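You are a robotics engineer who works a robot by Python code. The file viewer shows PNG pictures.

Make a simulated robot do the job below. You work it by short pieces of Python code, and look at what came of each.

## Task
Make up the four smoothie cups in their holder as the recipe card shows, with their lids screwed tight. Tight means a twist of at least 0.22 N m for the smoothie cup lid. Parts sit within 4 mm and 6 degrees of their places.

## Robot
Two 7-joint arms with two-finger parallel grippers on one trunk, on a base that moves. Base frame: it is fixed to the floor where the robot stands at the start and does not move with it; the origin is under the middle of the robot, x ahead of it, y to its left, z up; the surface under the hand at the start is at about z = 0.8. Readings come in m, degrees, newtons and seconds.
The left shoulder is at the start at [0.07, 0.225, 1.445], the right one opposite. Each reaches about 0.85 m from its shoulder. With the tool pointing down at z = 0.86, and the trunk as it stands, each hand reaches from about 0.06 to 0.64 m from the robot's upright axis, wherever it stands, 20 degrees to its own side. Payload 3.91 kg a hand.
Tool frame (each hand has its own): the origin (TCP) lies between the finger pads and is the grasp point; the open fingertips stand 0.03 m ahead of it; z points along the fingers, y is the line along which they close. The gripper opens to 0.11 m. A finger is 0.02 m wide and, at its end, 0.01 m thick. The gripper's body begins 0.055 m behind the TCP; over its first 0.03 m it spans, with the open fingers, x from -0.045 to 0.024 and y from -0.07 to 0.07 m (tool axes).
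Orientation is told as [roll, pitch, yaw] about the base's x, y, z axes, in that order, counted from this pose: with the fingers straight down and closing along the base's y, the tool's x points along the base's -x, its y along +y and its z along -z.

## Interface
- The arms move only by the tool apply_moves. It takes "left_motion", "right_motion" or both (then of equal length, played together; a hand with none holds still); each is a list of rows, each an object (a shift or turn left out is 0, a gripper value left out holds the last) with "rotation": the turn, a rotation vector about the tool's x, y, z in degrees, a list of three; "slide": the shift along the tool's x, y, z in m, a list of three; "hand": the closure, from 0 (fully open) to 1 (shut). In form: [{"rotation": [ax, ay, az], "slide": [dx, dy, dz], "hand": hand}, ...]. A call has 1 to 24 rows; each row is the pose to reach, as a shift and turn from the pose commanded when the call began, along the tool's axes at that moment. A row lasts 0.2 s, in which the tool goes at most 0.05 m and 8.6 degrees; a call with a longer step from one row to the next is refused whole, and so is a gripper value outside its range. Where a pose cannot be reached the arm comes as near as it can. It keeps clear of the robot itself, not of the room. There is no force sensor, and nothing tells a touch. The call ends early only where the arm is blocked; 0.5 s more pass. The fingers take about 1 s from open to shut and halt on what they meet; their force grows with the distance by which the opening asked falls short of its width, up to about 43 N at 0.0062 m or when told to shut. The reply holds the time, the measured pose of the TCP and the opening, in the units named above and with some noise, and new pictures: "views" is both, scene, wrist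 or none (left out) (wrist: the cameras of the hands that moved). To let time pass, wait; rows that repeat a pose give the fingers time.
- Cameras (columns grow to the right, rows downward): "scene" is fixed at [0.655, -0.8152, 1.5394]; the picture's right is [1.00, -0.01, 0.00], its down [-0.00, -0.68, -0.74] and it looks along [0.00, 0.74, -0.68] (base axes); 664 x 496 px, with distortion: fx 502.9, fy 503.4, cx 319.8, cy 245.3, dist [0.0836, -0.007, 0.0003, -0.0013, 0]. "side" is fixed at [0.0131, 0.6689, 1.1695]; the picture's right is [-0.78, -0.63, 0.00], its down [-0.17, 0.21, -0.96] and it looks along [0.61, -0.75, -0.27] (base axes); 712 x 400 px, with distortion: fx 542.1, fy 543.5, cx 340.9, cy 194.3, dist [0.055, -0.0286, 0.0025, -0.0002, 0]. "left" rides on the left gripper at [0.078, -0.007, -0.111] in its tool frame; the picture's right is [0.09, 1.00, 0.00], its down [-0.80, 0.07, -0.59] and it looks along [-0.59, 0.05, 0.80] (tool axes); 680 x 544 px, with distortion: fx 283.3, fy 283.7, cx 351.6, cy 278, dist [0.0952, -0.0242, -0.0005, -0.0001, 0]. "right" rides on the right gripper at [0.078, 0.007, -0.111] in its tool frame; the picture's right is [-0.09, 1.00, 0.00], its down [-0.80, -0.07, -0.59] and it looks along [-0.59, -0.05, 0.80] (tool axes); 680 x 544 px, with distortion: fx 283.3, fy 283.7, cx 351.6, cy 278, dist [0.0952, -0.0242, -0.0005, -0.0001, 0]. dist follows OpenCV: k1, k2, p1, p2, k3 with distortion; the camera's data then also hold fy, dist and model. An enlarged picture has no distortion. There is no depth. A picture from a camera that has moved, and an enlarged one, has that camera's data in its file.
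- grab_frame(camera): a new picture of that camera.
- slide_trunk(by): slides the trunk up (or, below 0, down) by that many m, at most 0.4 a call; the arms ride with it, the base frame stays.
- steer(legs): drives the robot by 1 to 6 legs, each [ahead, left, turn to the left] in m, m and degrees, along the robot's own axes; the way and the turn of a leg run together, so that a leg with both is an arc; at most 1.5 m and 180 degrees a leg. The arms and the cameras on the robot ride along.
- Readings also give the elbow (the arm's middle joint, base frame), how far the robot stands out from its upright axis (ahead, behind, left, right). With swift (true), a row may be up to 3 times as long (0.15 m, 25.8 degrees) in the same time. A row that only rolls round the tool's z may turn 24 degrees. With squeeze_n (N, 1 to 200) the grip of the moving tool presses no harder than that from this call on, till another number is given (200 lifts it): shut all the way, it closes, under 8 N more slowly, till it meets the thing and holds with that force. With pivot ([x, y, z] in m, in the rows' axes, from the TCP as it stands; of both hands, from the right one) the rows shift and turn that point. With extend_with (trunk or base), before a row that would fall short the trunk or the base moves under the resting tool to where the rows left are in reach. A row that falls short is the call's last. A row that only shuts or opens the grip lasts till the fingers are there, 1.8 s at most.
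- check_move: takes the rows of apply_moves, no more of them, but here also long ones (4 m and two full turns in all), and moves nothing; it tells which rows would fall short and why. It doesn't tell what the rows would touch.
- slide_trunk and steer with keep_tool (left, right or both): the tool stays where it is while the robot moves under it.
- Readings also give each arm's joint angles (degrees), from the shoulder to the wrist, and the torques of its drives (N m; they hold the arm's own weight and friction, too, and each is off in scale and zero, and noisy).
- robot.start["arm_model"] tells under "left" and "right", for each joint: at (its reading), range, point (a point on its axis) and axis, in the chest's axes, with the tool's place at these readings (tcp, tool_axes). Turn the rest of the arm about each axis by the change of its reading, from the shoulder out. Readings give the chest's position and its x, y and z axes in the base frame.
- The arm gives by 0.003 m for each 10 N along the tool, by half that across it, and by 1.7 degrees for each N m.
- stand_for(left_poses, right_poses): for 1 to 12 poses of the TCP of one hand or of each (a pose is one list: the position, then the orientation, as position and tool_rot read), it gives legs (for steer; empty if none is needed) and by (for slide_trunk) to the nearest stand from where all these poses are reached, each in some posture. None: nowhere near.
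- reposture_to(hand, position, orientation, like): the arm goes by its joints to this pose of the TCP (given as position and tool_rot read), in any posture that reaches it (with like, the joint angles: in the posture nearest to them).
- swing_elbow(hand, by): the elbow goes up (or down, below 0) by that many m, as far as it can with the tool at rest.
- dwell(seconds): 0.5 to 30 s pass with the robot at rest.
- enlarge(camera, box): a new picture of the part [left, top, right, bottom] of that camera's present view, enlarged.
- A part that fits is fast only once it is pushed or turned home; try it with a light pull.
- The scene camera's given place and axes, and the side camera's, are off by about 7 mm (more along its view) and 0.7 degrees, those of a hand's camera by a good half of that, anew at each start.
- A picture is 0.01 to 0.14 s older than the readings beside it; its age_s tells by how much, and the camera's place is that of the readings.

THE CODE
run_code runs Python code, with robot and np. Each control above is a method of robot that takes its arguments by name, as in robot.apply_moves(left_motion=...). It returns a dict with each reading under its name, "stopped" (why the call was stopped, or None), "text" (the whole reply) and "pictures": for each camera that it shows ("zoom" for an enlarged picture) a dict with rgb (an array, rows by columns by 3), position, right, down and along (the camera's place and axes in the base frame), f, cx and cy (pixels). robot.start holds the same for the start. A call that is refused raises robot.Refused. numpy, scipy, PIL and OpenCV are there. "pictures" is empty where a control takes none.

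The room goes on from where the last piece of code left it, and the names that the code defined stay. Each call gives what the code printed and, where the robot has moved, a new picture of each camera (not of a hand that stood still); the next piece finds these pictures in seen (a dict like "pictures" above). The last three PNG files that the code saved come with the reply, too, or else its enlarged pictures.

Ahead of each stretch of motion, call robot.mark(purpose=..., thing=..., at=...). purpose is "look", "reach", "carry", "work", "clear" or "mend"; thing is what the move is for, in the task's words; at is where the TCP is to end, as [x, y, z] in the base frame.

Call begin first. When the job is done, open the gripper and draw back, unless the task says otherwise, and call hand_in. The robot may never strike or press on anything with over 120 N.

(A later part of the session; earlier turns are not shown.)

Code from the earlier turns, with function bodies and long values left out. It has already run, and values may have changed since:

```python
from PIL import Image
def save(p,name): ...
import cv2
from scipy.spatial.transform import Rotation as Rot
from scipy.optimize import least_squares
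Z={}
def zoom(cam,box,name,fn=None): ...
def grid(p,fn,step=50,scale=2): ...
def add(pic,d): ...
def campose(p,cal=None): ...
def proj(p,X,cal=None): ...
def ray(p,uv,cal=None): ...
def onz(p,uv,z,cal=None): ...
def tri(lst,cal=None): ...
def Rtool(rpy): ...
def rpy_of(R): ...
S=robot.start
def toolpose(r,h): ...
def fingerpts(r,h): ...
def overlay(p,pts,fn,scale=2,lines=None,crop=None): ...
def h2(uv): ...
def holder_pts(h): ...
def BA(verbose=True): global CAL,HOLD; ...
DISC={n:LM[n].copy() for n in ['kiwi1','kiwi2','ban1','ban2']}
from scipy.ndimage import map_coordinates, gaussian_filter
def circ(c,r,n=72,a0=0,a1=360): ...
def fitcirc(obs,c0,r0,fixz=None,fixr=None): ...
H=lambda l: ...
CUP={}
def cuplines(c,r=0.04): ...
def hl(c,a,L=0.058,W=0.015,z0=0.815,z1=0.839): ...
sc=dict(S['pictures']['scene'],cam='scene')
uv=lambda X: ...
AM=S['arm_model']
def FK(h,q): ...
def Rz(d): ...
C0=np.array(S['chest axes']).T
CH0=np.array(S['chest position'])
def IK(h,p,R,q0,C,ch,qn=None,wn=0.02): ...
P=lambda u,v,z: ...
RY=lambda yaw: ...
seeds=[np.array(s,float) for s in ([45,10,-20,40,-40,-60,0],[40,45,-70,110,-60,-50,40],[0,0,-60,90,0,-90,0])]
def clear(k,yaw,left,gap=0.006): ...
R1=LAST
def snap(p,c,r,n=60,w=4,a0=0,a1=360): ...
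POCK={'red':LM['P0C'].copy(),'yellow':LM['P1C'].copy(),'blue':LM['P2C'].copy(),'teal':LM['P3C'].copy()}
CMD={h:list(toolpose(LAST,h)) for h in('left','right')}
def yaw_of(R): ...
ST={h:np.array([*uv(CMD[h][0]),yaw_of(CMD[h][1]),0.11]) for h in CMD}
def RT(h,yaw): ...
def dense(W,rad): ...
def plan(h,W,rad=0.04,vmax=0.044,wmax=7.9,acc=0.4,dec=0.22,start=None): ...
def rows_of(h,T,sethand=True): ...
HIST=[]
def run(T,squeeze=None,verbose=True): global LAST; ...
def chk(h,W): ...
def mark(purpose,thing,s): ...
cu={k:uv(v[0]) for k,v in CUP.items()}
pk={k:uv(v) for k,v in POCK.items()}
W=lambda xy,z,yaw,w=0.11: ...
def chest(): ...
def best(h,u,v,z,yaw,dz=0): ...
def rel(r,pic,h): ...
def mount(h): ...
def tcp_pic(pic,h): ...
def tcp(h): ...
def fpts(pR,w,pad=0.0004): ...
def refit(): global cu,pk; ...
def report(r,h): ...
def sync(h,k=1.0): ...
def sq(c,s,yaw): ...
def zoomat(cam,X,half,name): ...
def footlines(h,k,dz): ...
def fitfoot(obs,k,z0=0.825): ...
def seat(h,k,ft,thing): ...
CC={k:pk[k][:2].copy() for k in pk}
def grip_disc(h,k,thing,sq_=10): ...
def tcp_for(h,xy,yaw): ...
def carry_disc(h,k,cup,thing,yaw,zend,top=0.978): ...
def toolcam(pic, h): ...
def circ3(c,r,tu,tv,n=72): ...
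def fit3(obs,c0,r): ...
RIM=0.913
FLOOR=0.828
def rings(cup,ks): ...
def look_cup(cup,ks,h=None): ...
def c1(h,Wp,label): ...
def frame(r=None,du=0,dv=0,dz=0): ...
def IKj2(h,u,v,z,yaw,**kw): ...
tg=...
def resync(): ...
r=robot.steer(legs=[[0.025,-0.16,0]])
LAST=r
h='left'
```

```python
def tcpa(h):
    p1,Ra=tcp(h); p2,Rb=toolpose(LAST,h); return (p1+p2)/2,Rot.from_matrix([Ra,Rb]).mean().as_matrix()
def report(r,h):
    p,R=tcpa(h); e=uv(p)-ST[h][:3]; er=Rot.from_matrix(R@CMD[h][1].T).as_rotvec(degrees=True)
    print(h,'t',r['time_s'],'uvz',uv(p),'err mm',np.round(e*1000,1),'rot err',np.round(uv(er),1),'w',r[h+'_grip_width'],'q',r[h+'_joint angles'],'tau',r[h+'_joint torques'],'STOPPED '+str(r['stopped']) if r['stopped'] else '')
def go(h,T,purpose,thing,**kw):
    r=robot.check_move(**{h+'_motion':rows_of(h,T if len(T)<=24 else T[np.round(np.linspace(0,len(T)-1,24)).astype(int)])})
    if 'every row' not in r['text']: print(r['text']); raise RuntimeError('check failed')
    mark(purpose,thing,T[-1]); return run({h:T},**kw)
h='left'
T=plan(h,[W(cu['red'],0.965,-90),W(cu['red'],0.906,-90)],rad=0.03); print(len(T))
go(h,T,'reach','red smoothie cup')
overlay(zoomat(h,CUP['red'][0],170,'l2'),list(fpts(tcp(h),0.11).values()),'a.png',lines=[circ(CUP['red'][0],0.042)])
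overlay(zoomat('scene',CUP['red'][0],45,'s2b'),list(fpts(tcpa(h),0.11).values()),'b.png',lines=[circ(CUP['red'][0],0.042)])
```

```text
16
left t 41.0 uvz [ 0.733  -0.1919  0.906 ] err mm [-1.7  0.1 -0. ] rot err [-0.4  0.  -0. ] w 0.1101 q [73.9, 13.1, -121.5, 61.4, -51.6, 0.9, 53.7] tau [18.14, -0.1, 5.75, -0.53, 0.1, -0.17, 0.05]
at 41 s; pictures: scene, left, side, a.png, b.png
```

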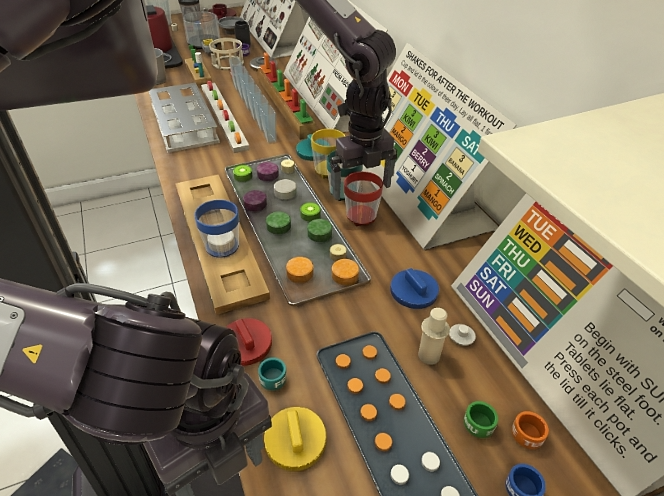

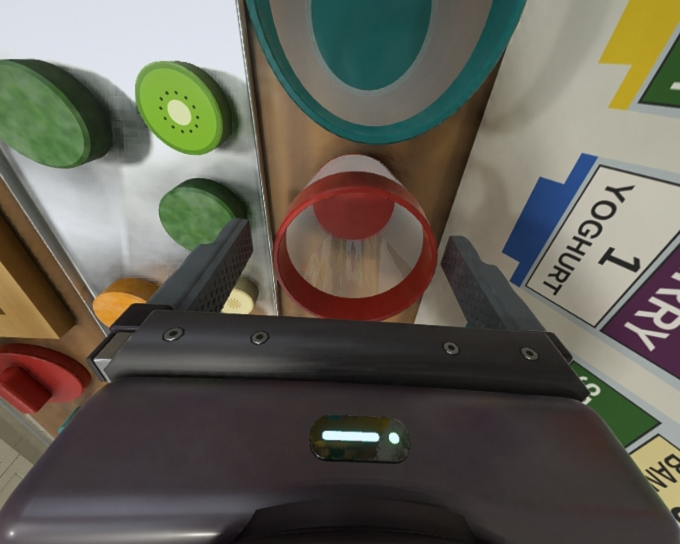

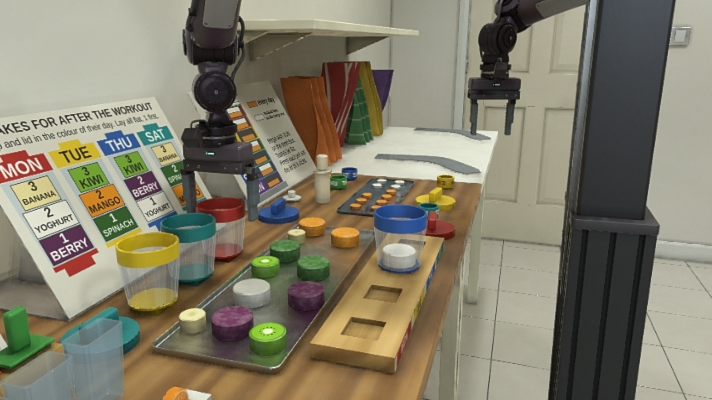

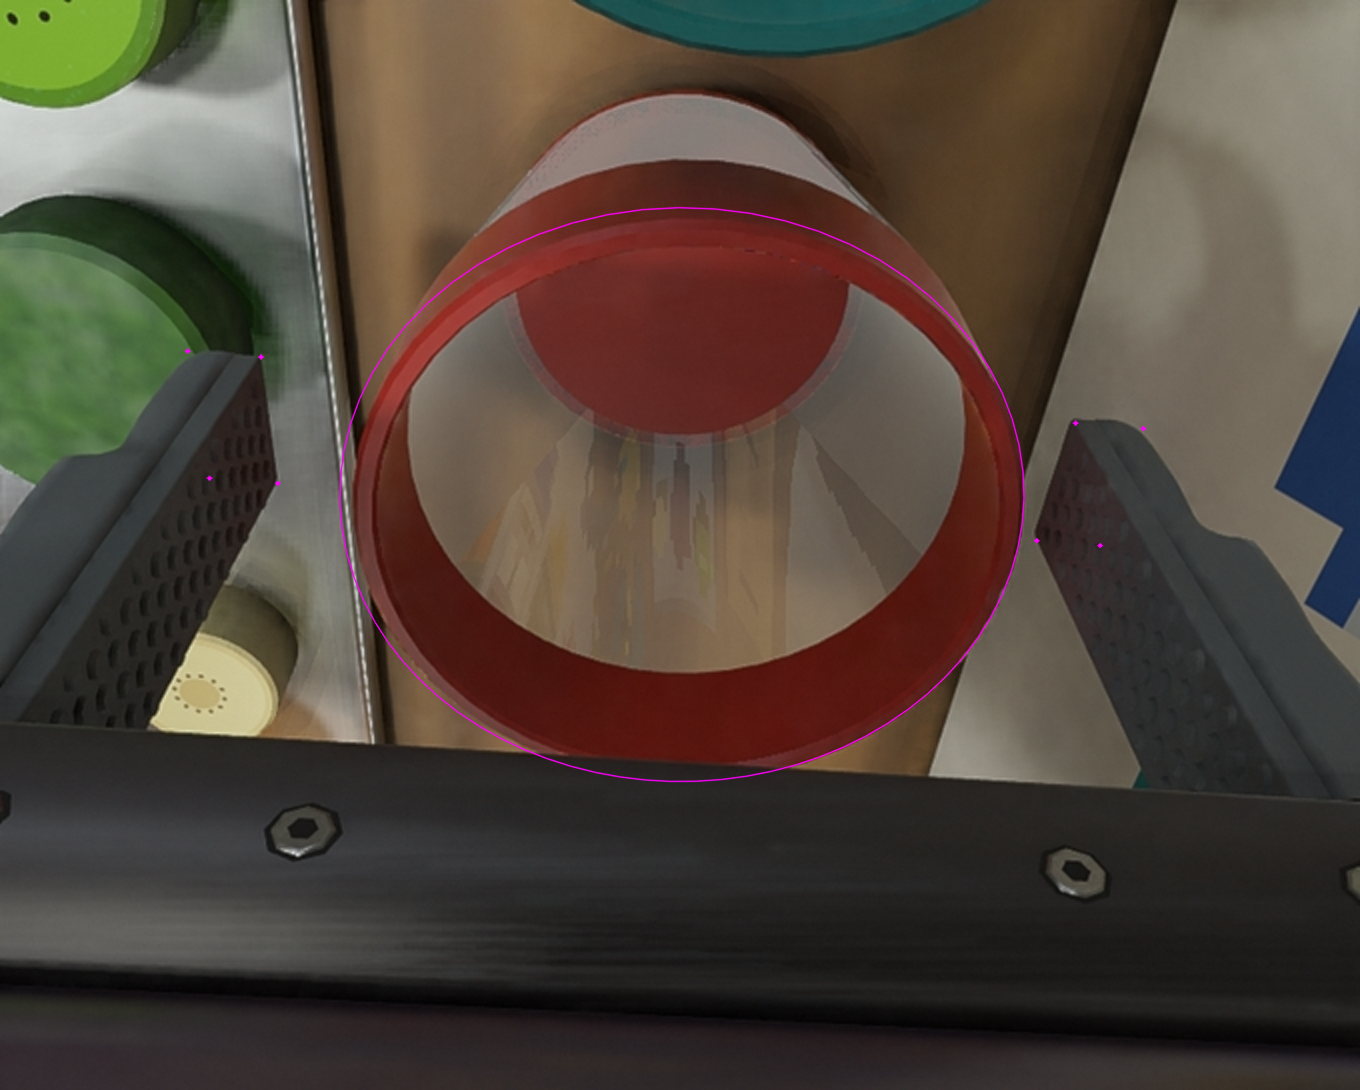

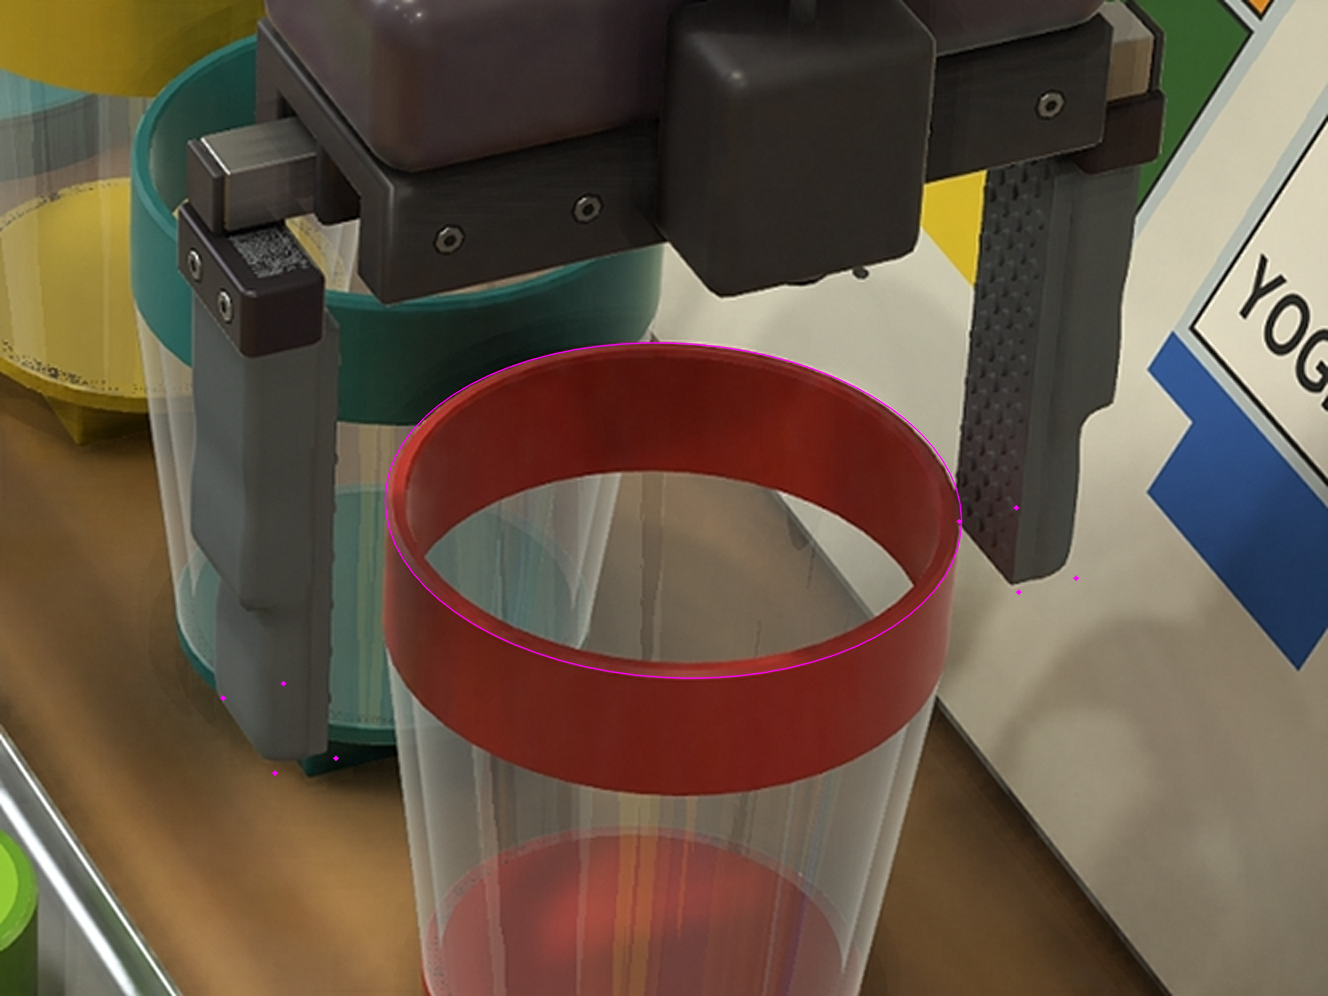

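```python
STAND={k:cu[k][:2].copy() for k in('red','yellow','teal')}; STAND['blue']=CC['blue']
def cupclear(T,k):
    return {o:round(min(np.linalg.norm(T[:,:2]-c,axis=1))*1000-84) for o,c in STAND.items() if o!=k}
def grip_carry_cup(h,k,corr,via,thing):
    s=ST[h].copy(); s[:2]+=corr; a=s.copy(); a[4]=0.098; b=s.copy(); b[4]=0
    mark('reach',thing,b); r=run({h:[a,b]},squeeze=15); assert 0.079<r[h+'_grip_width']<0.085
    z0=s[2]; zr=tcpa(h)[0][2]
    T=plan(h,[W(s,z0+0.06,s[3],0)]+[W(v,z0+0.06,s[3],0) for v in via]+[W(pk[k],z0+0.06,s[3],0),W(pk[k],z0+0.0262,s[3],0)],rad=[0.035]+[0.05]*len(via)+[0.028])
    print(len(T),cupclear(T,k)); go(h,T,'carry',thing); STAND[k]=pk[k][:2].copy()
    p,R=tcpa(h); f=p+R@np.array([0,0,zr-0.8019]); print(uv(f)); L=[sq(POCK[k],0.0472,0.1)]
    overlay(zoomat('scene',POCK[k],45,'s3'),sq(f,0.045,0),'a.png',lines=L); overlay(zoomat('side',POCK[k],55,'d3'),sq(f,0.045,0),'b.png',lines=L)
    return f
f=grip_carry_cup('left','red',[0.0025,0],[[0.66,-0.175]],'red smoothie cup')
```

```text
left t 43.6 uvz [ 0.7353 -0.1919  0.9057] err mm [-1.9  0.1 -0.3] rot err [-0.3  0.  -0.1] w 0.0821 q [73.8, 12.8, -121.5, 60.6, -51.7, 1.2, 53.4] tau [17.91, 0.36, 5.89, -0.85, 0.17, -0.14, -0.04] 
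14 {'yellow': 107, 'teal': 13, 'blue': 81}
left t 47.0 uvz [0.4136 0.0145 0.9333] err mm [-2.4  1.3  1.1] rot err [-0.3  0.   0.1] w 0.0821 q [64.4, 81.3, -129.4, 123.1, -30.1, -33.8, 24.2] tau [5.03, 4.46, 3.54, 4.22, -0.02, -0.01, 0.0] 
[0.4136 0.014  0.8295]
at 47 s; pictures: scene, left, side, a.png, b.png
```

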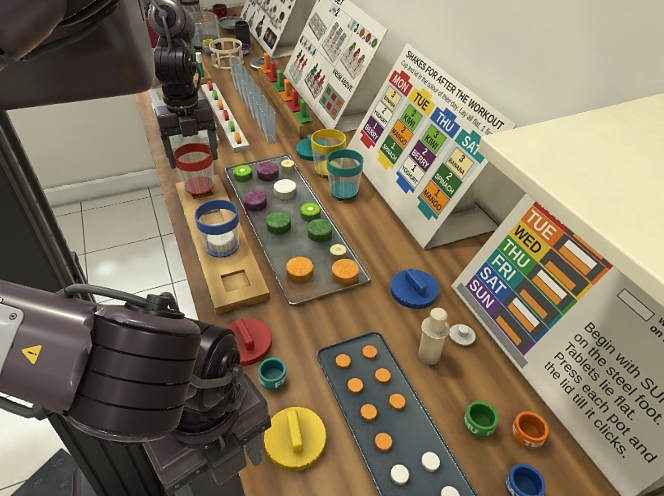

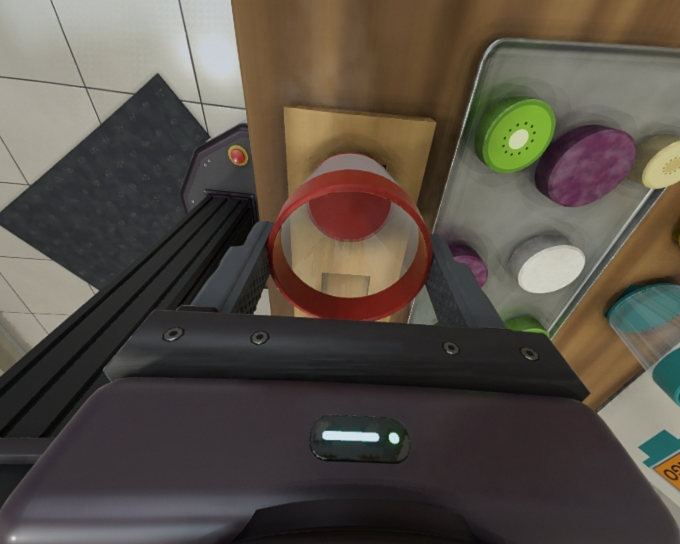

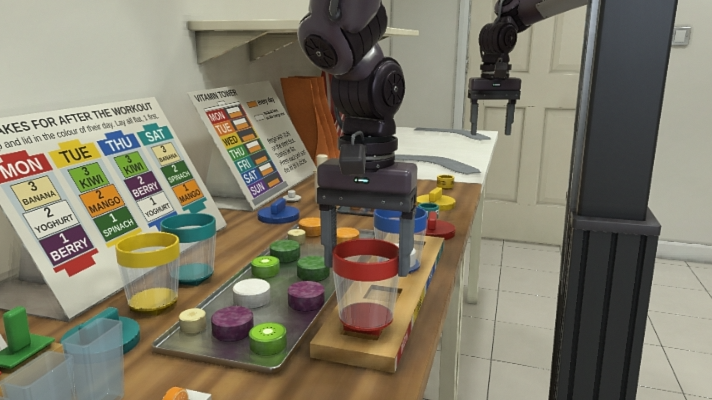

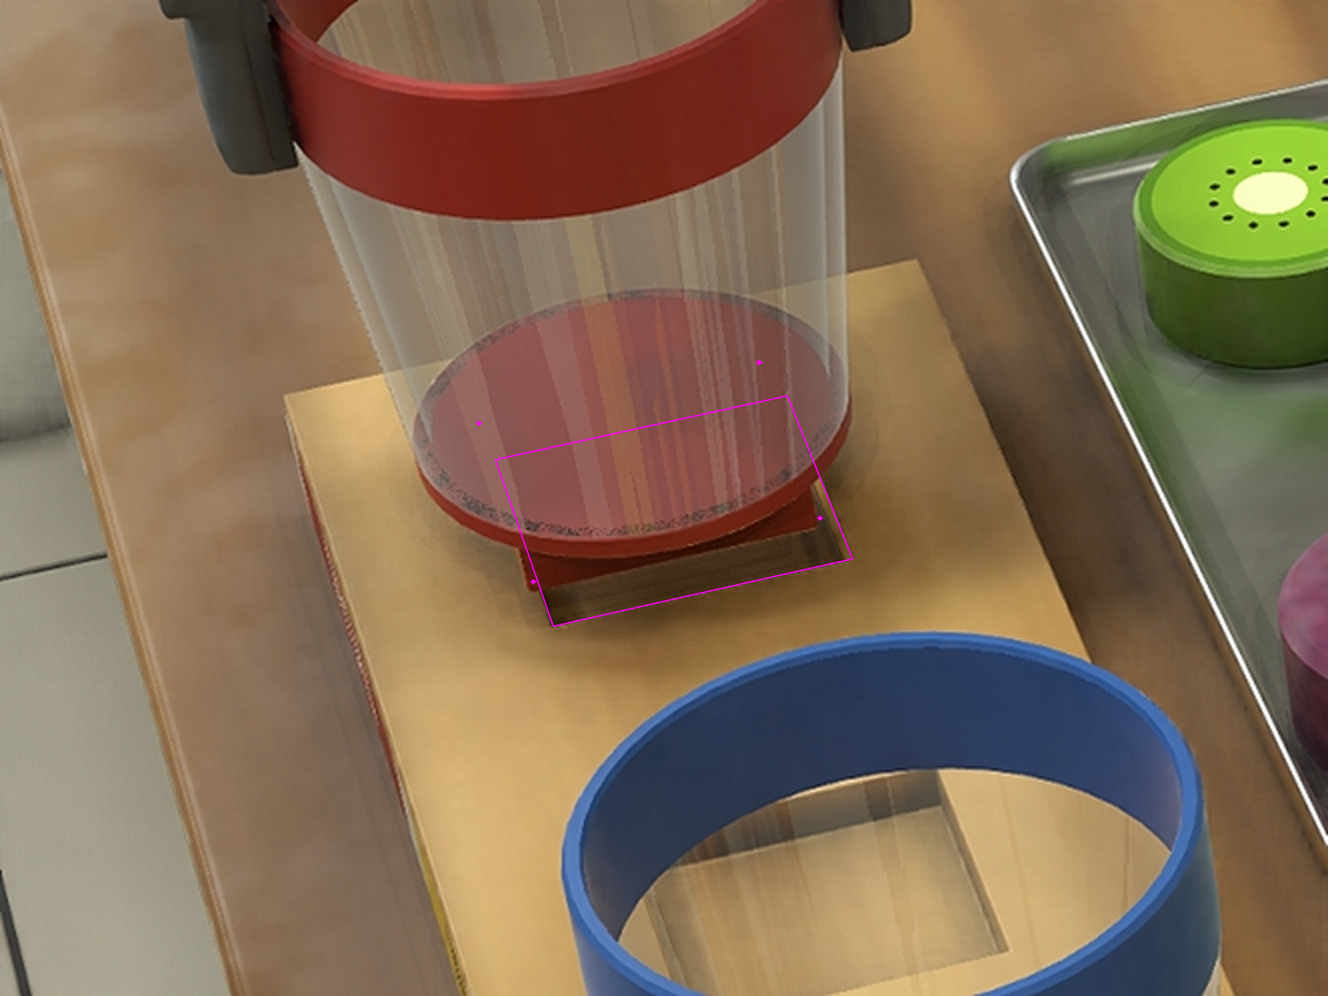

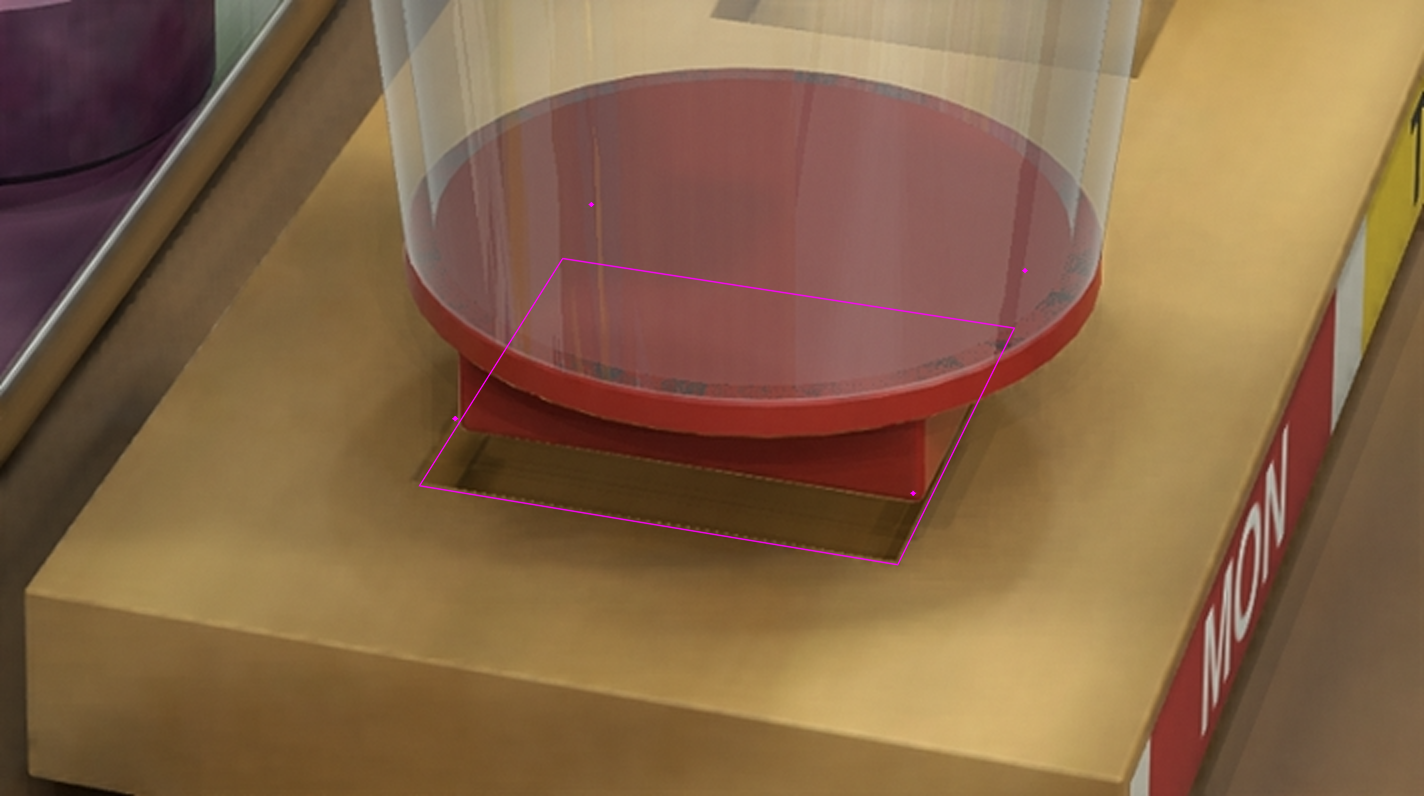

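```python
ft=fitfoot([('s3','NR',(529,591)),('s3','FR',(818,527)),('d3','FL',(462,429)),('d3','NL',(923,502))],'red',f[2])
def seat(h,k,ft,thing):
    s=ST[h].copy(); d=pk[k]-ft[:3]; a=s.copy(); a[:2]+=d[:2]; a[3]+=0.1-ft[3]; a[2]+=min(0,d[2]+0.0035); b=a.copy(); b[2]=s[2]+d[2]-0.0075
    m=a.copy(); m[2]=s[2]+d[2]+0.001; m1=a.copy(); m1[2]=m[2]-0.003; m2=a.copy(); m2[2]=b[2]+0.002
    mark('carry',thing,b); run({h:[a,m,m1,m2,b]})
    L=[sq(POCK[k],0.0472,0.1),circ(P(*pk[k][:2],RIM),0.042),circ(P(*pk[k][:2],FLOOR),0.034)]
    overlay(zoomat('side',POCK[k]+[0,0,0.04],95,'d4'),None,'b.png',lines=L)
seat('left','red',ft,'red smoothie cup')
```

```text
foot [0.4128 0.0135 0.8283 0.0733 0.0452] offset to pocket mm [-3.1984  0.3216  6.4702] res [ 0.4 -0.1 -0.1 -0.3  0.4 -0.5 -0.1  0.4  0.7 -1.2]
left t 48.3 uvz [0.4163 0.0134 0.9198] err mm [-2.9  0.5  1.6] rot err [-0.2 -0.   0. ] w 0.0821 q [59.2, 78.8, -125.3, 120.3, -28.8, -33.6, 24.2] tau [3.88, 4.91, 2.8, 3.81, 0.13, -0.05, -0.08]
at 48 s; pictures: scene, left, side, b.png
```

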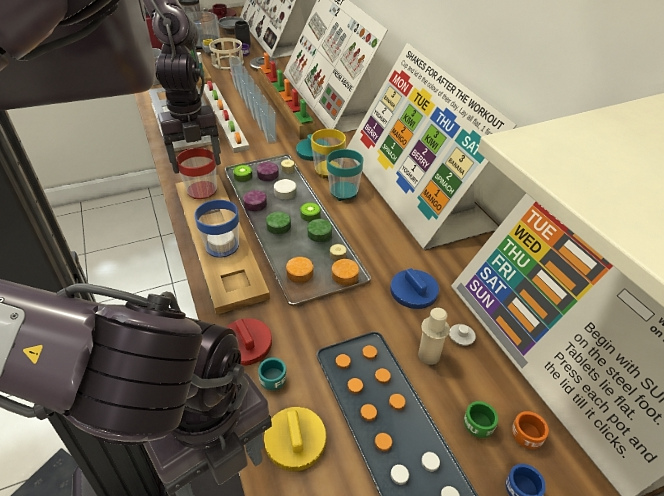

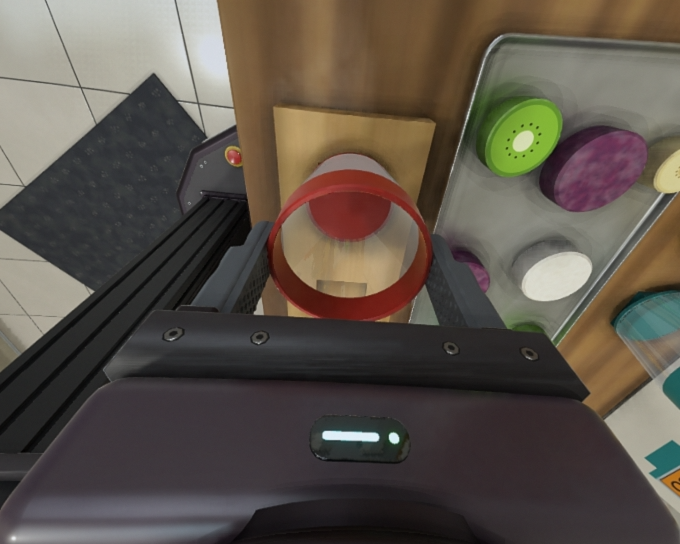

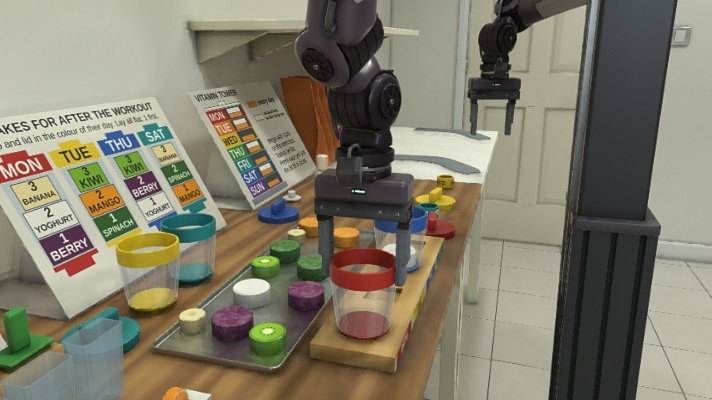

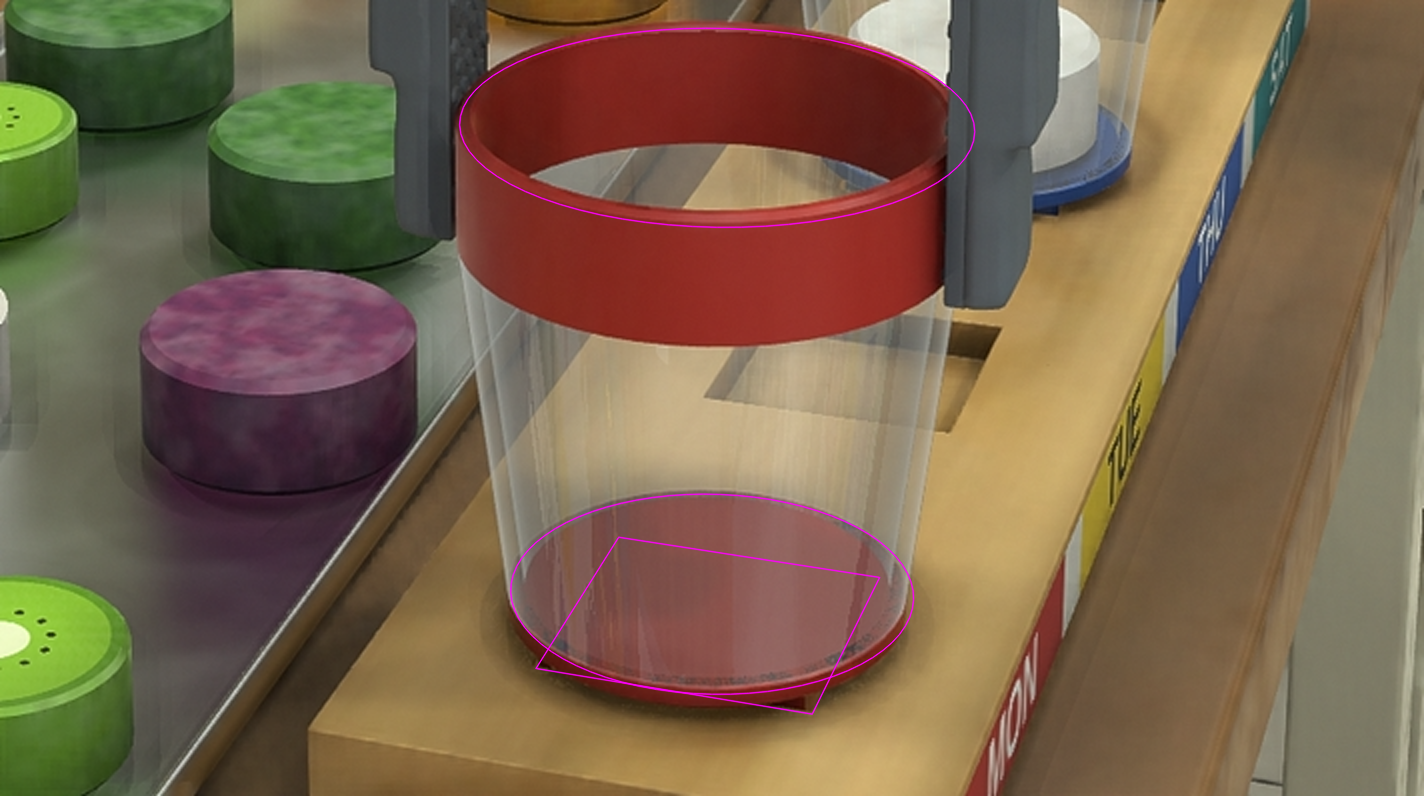

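```python
def bias(h,b):
    ST[h][:3]+=b; CMD[h][0]=P(*ST[h][:3])
h='left'; bias(h,[-0.0023,0.0004,0.0004])
def release_and_reach_cup(h,thing0,k,thing):
    s=ST[h].copy(); mark('clear',thing0,W(s,0.965,s[3])); run({h:[W(s,s[2],s[3],0.098)]},verbose=False)
    T=plan(h,[W(s,0.972,s[3],0.098),W(cu[k],0.965,-90),W(cu[k],0.906,-90)],rad=[0.027,0.035]); T[:,4]=np.where(T[:,0]<0.45,0.098,0.11); print(len(T))
    go(h,T,'reach',thing)
    pic=zoomat(h,CUP[k][0],170,'l2'); overlay(toolcam(pic,h),None,'a.png',lines=[circ([0,0,-0.0075],0.042)])
    print('cup - tcp',(cu[k]-uv(tcpa(h)[0]))*1000)
release_and_reach_cup(h,'red smoothie cup','yellow','yellow smoothie cup')
```

```text
13
left t 53.3 uvz [0.7351 0.0073 0.9056] err mm [ 0.6 -0.5 -0.4] rot err [-0.  -0.2  0.1] w 0.1099 q [68.3, 39.1, -108.6, 63.0, -53.1, -2.2, 26.8] tau [16.79, 2.25, 6.24, -0.25, -0.03, -0.1, 0.01] 
cup - tcp [-0.6399  0.483  -6.6611]
at 53 s; pictures: scene, left, side, a.png
```

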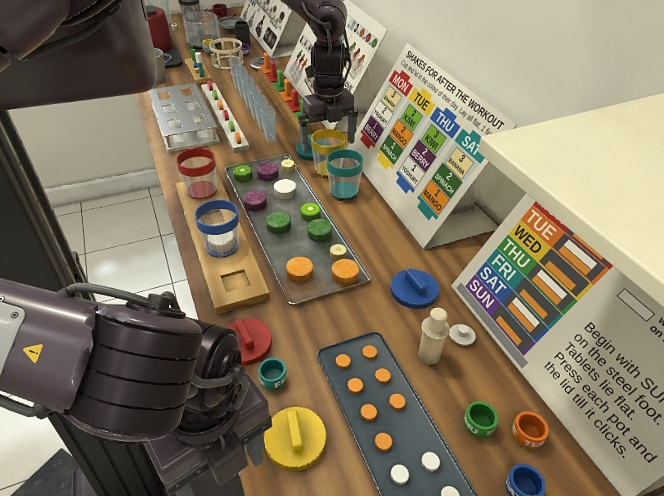

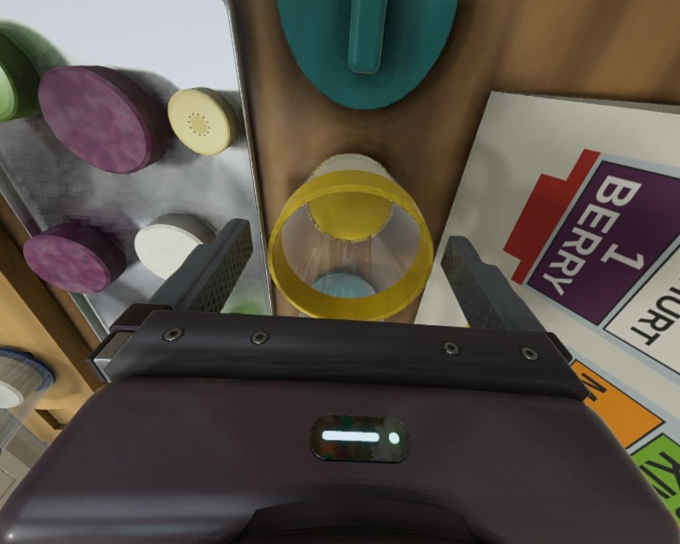

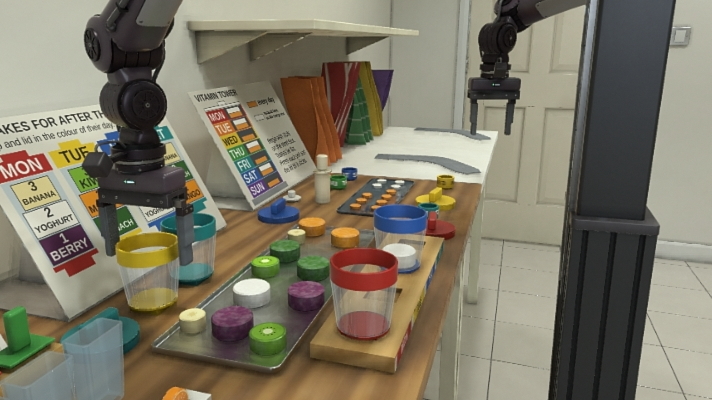

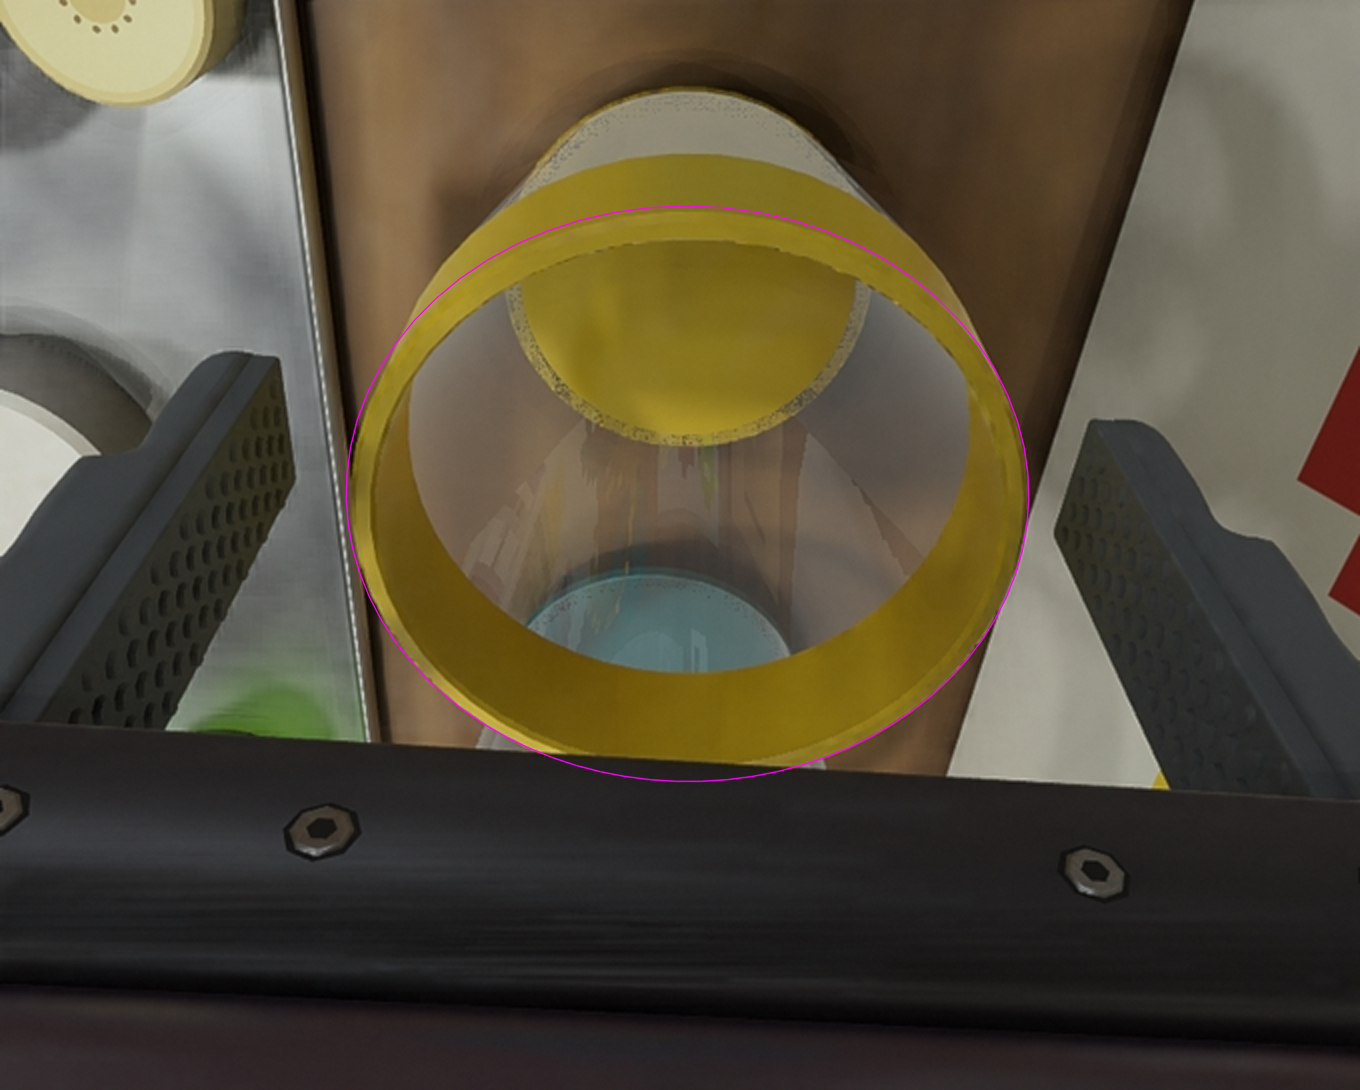

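```python
zoom('left',[150,0,490,170],'l_tl')
def grip_carry_cup(h,k,corr,via,thing):
    s=ST[h].copy(); s[:2]+=corr; a=s.copy(); a[4]=0.098; b=s.copy(); b[4]=0
    mark('reach',thing,b); r=run({h:[a,b] if np.any(corr) else [b]},squeeze=15); assert 0.079<r[h+'_grip_width']<0.085
    z0=s[2]; zr=tcpa(h)[0][2]
    T=plan(h,[W(s,z0+0.06,s[3],0)]+[W(v,z0+0.06,s[3],0) for v in via]+[W(pk[k],z0+0.06,s[3],0),W(pk[k],z0+0.025,s[3],0)],rad=[0.035]+[0.05]*len(via)+[0.028])
    print(len(T),cupclear(T,k)); assert min(cupclear(T,k).values())>=12
    go(h,T,'carry',thing); STAND[k]=pk[k][:2].copy()
    p,R=tcpa(h); f=p+R@np.array([0,0,zr-0.8019]); print(uv(f)); L=[sq(POCK[k],0.0472,0.1)]
    overlay(zoomat('scene',POCK[k],45,'s3'),sq(f,0.045,0),'a.png',lines=L); overlay(zoomat('side',POCK[k],55,'d3'),sq(f,0.045,0),'b.png',lines=L)
    return f
f=grip_carry_cup('left','yellow',[0,0],[[0.67,0.005],[0.50,-0.0905]],'yellow smoothie cup')
```

```text
left t 55.9 uvz [0.7361 0.0078 0.9059] err mm [ 1.6 -0.  -0.1] rot err [-0.2  0.2 -0.2] w 0.0822 q [68.3, 38.9, -108.5, 62.5, -53.4, -1.6, 26.3] tau [16.53, 3.34, 6.49, 0.13, 0.03, -0.17, -0.06] 
13 {'red': 20, 'teal': 16, 'blue': 20}
left t 59.7 uvz [ 0.4174 -0.0899  0.9297] err mm [ 1.2  0.6 -1.3] rot err [-0.3  0.2 -0.2] w 0.0822 q [54.9, 59.9, -118.3, 123.1, -42.1, -44.4, 48.0] tau [6.78, 4.23, 3.87, 5.1, 0.0, 0.0, -0.09] 
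[ 0.417  -0.0904  0.8257]
at 60 s; pictures: scene, left, side, a.png, b.png
```

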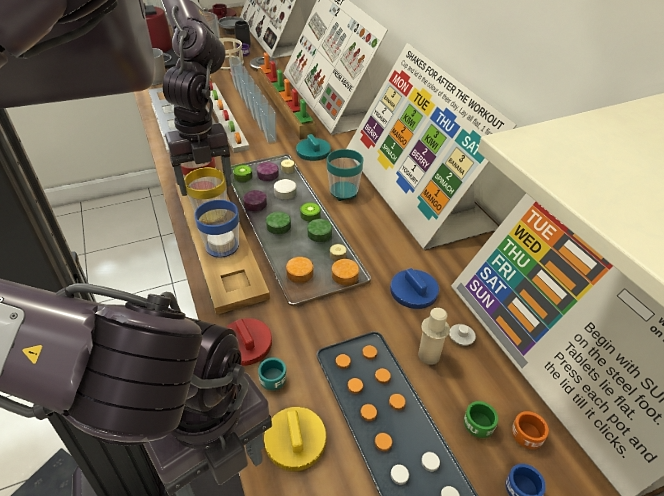

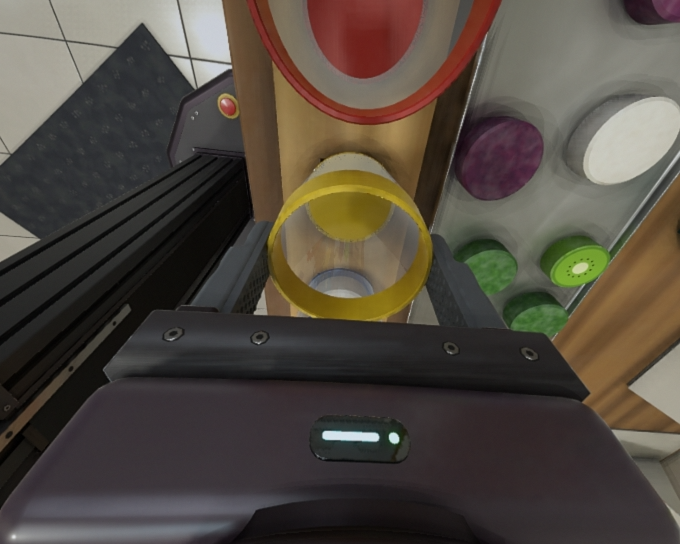

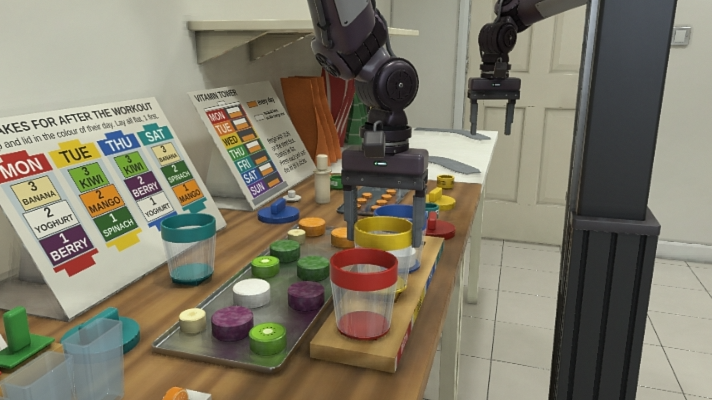

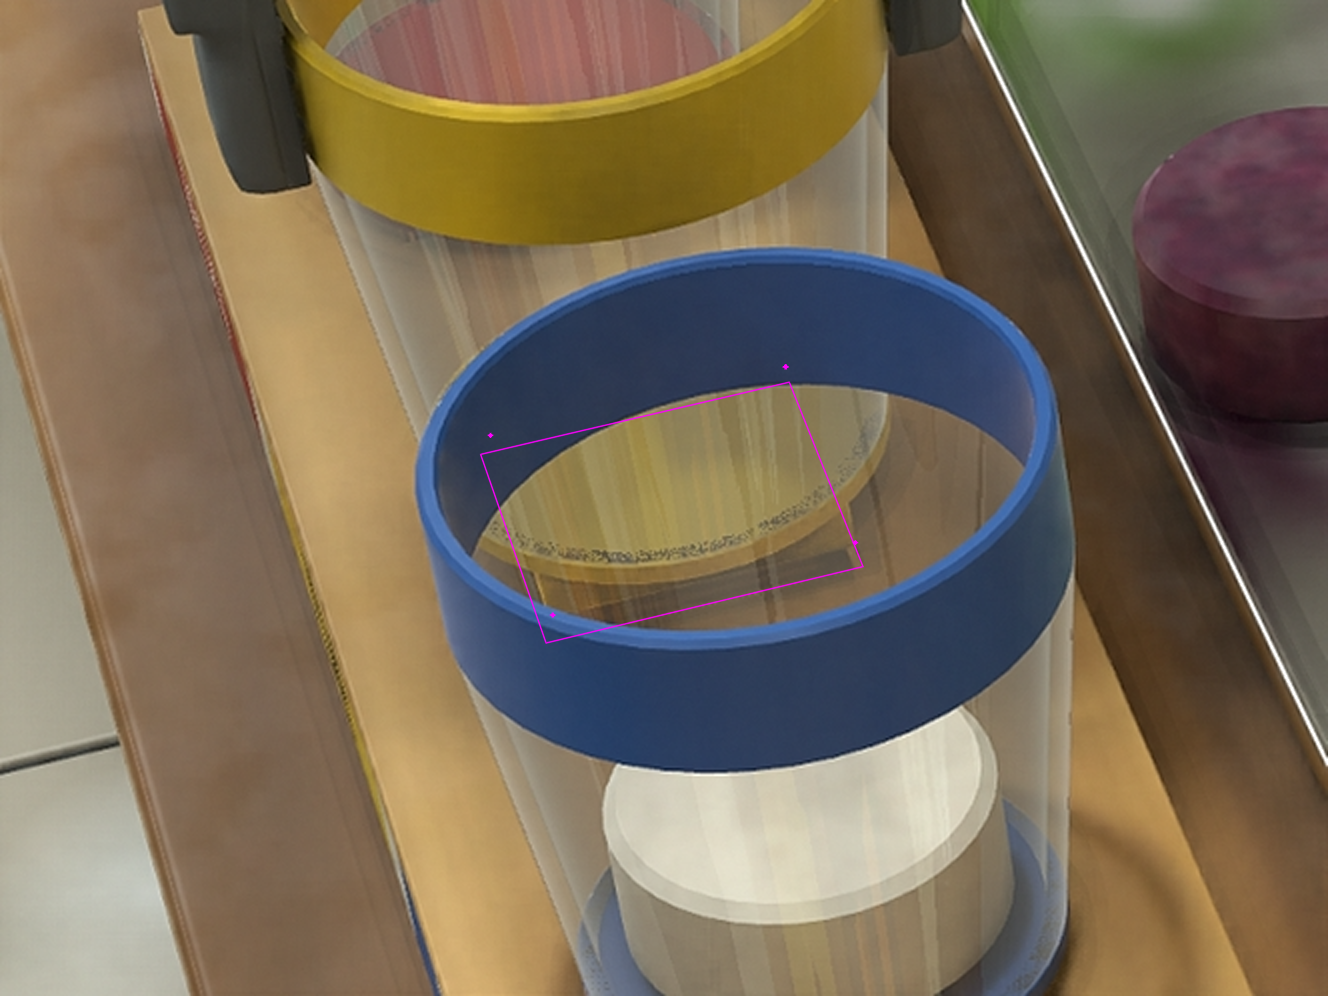

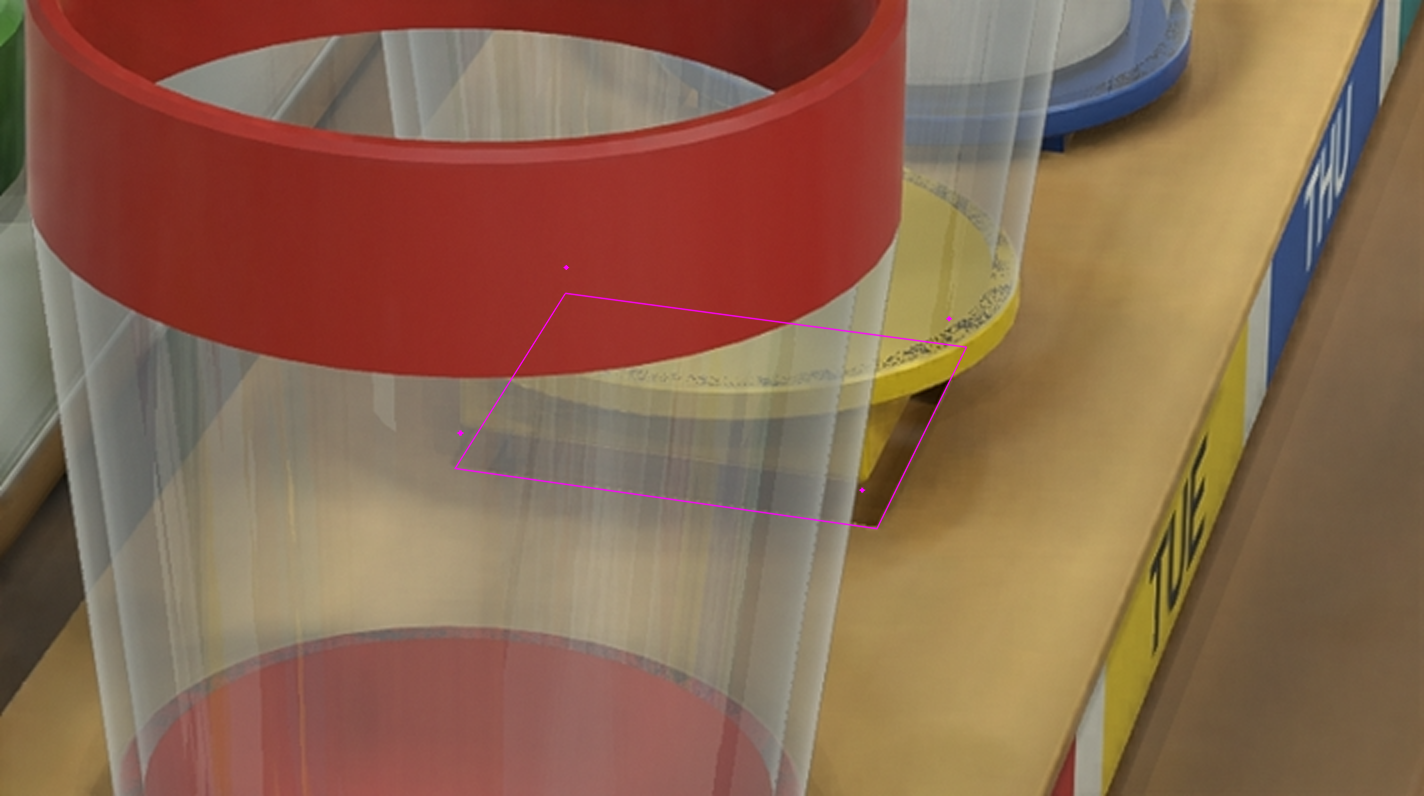

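```python
def enh(name,crop,fn,scale=4):
    im=np.asarray(Z[name]['rgb']).astype(float)[crop[1]//2:crop[3]//2,crop[0]//2:crop[2]//2]; im=gaussian_filter(im,(0.7,0.7,0))
    lo,hi=np.percentile(im,2,axis=(0,1)),np.percentile(im,98,axis=(0,1)); im=np.clip((im-lo)/(hi-lo),0,1)*255
    Image.fromarray(cv2.resize(im.astype('uint8'),None,fx=scale,fy=scale,interpolation=cv2.INTER_CUBIC)).save(fn)
enh('s3',(520,470,900,630),'a.png'); enh('d3',(420,390,920,560),'b.png')
ft=fitfoot([('s3','FR',(853,546)),('d3','FL',(462,427)),('d3','NL',(866,484))],'yellow',f[2])
```

```text
foot [ 0.4166 -0.0913  0.826  -0.404   0.0451] offset to pocket mm [ 0.4557 -0.7787  4.1105] res [ 0.3 -0.2  0.6 -0.3 -0.4  0.4  0.4  0.3]
at 60 s; pictures: a.png, b.png
```

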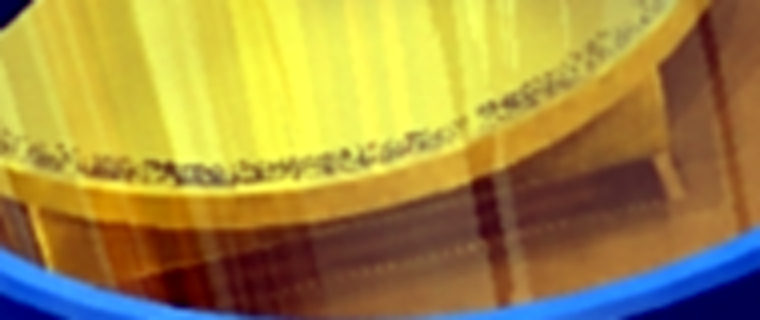

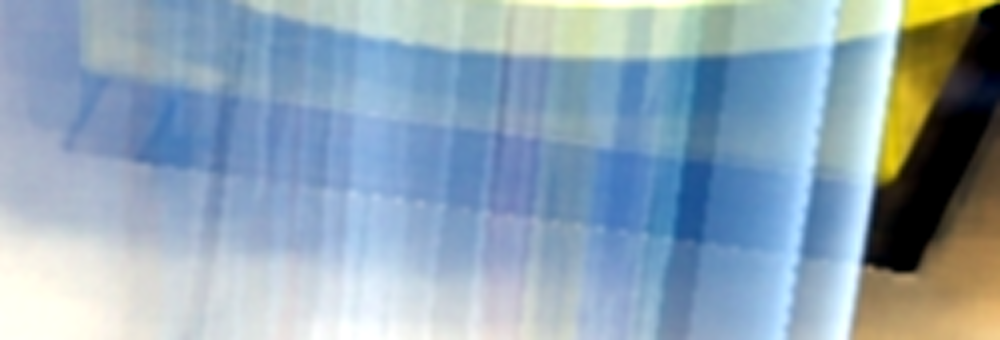

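```python
ft[1]+=0.0003
seat('left','yellow',ft,'yellow smoothie cup')
```

```text
left t 61.1 uvz [ 0.416  -0.0896  0.9182] err mm [ 0.3  0.5 -1.2] rot err [-0.1  0.  -0.1] w 0.0822 q [54.3, 58.6, -119.6, 120.9, -39.5, -44.5, 47.1] tau [5.77, 3.98, 3.28, 5.35, 0.08, -0.11, -0.06]
at 61 s; pictures: scene, left, side, b.png
```

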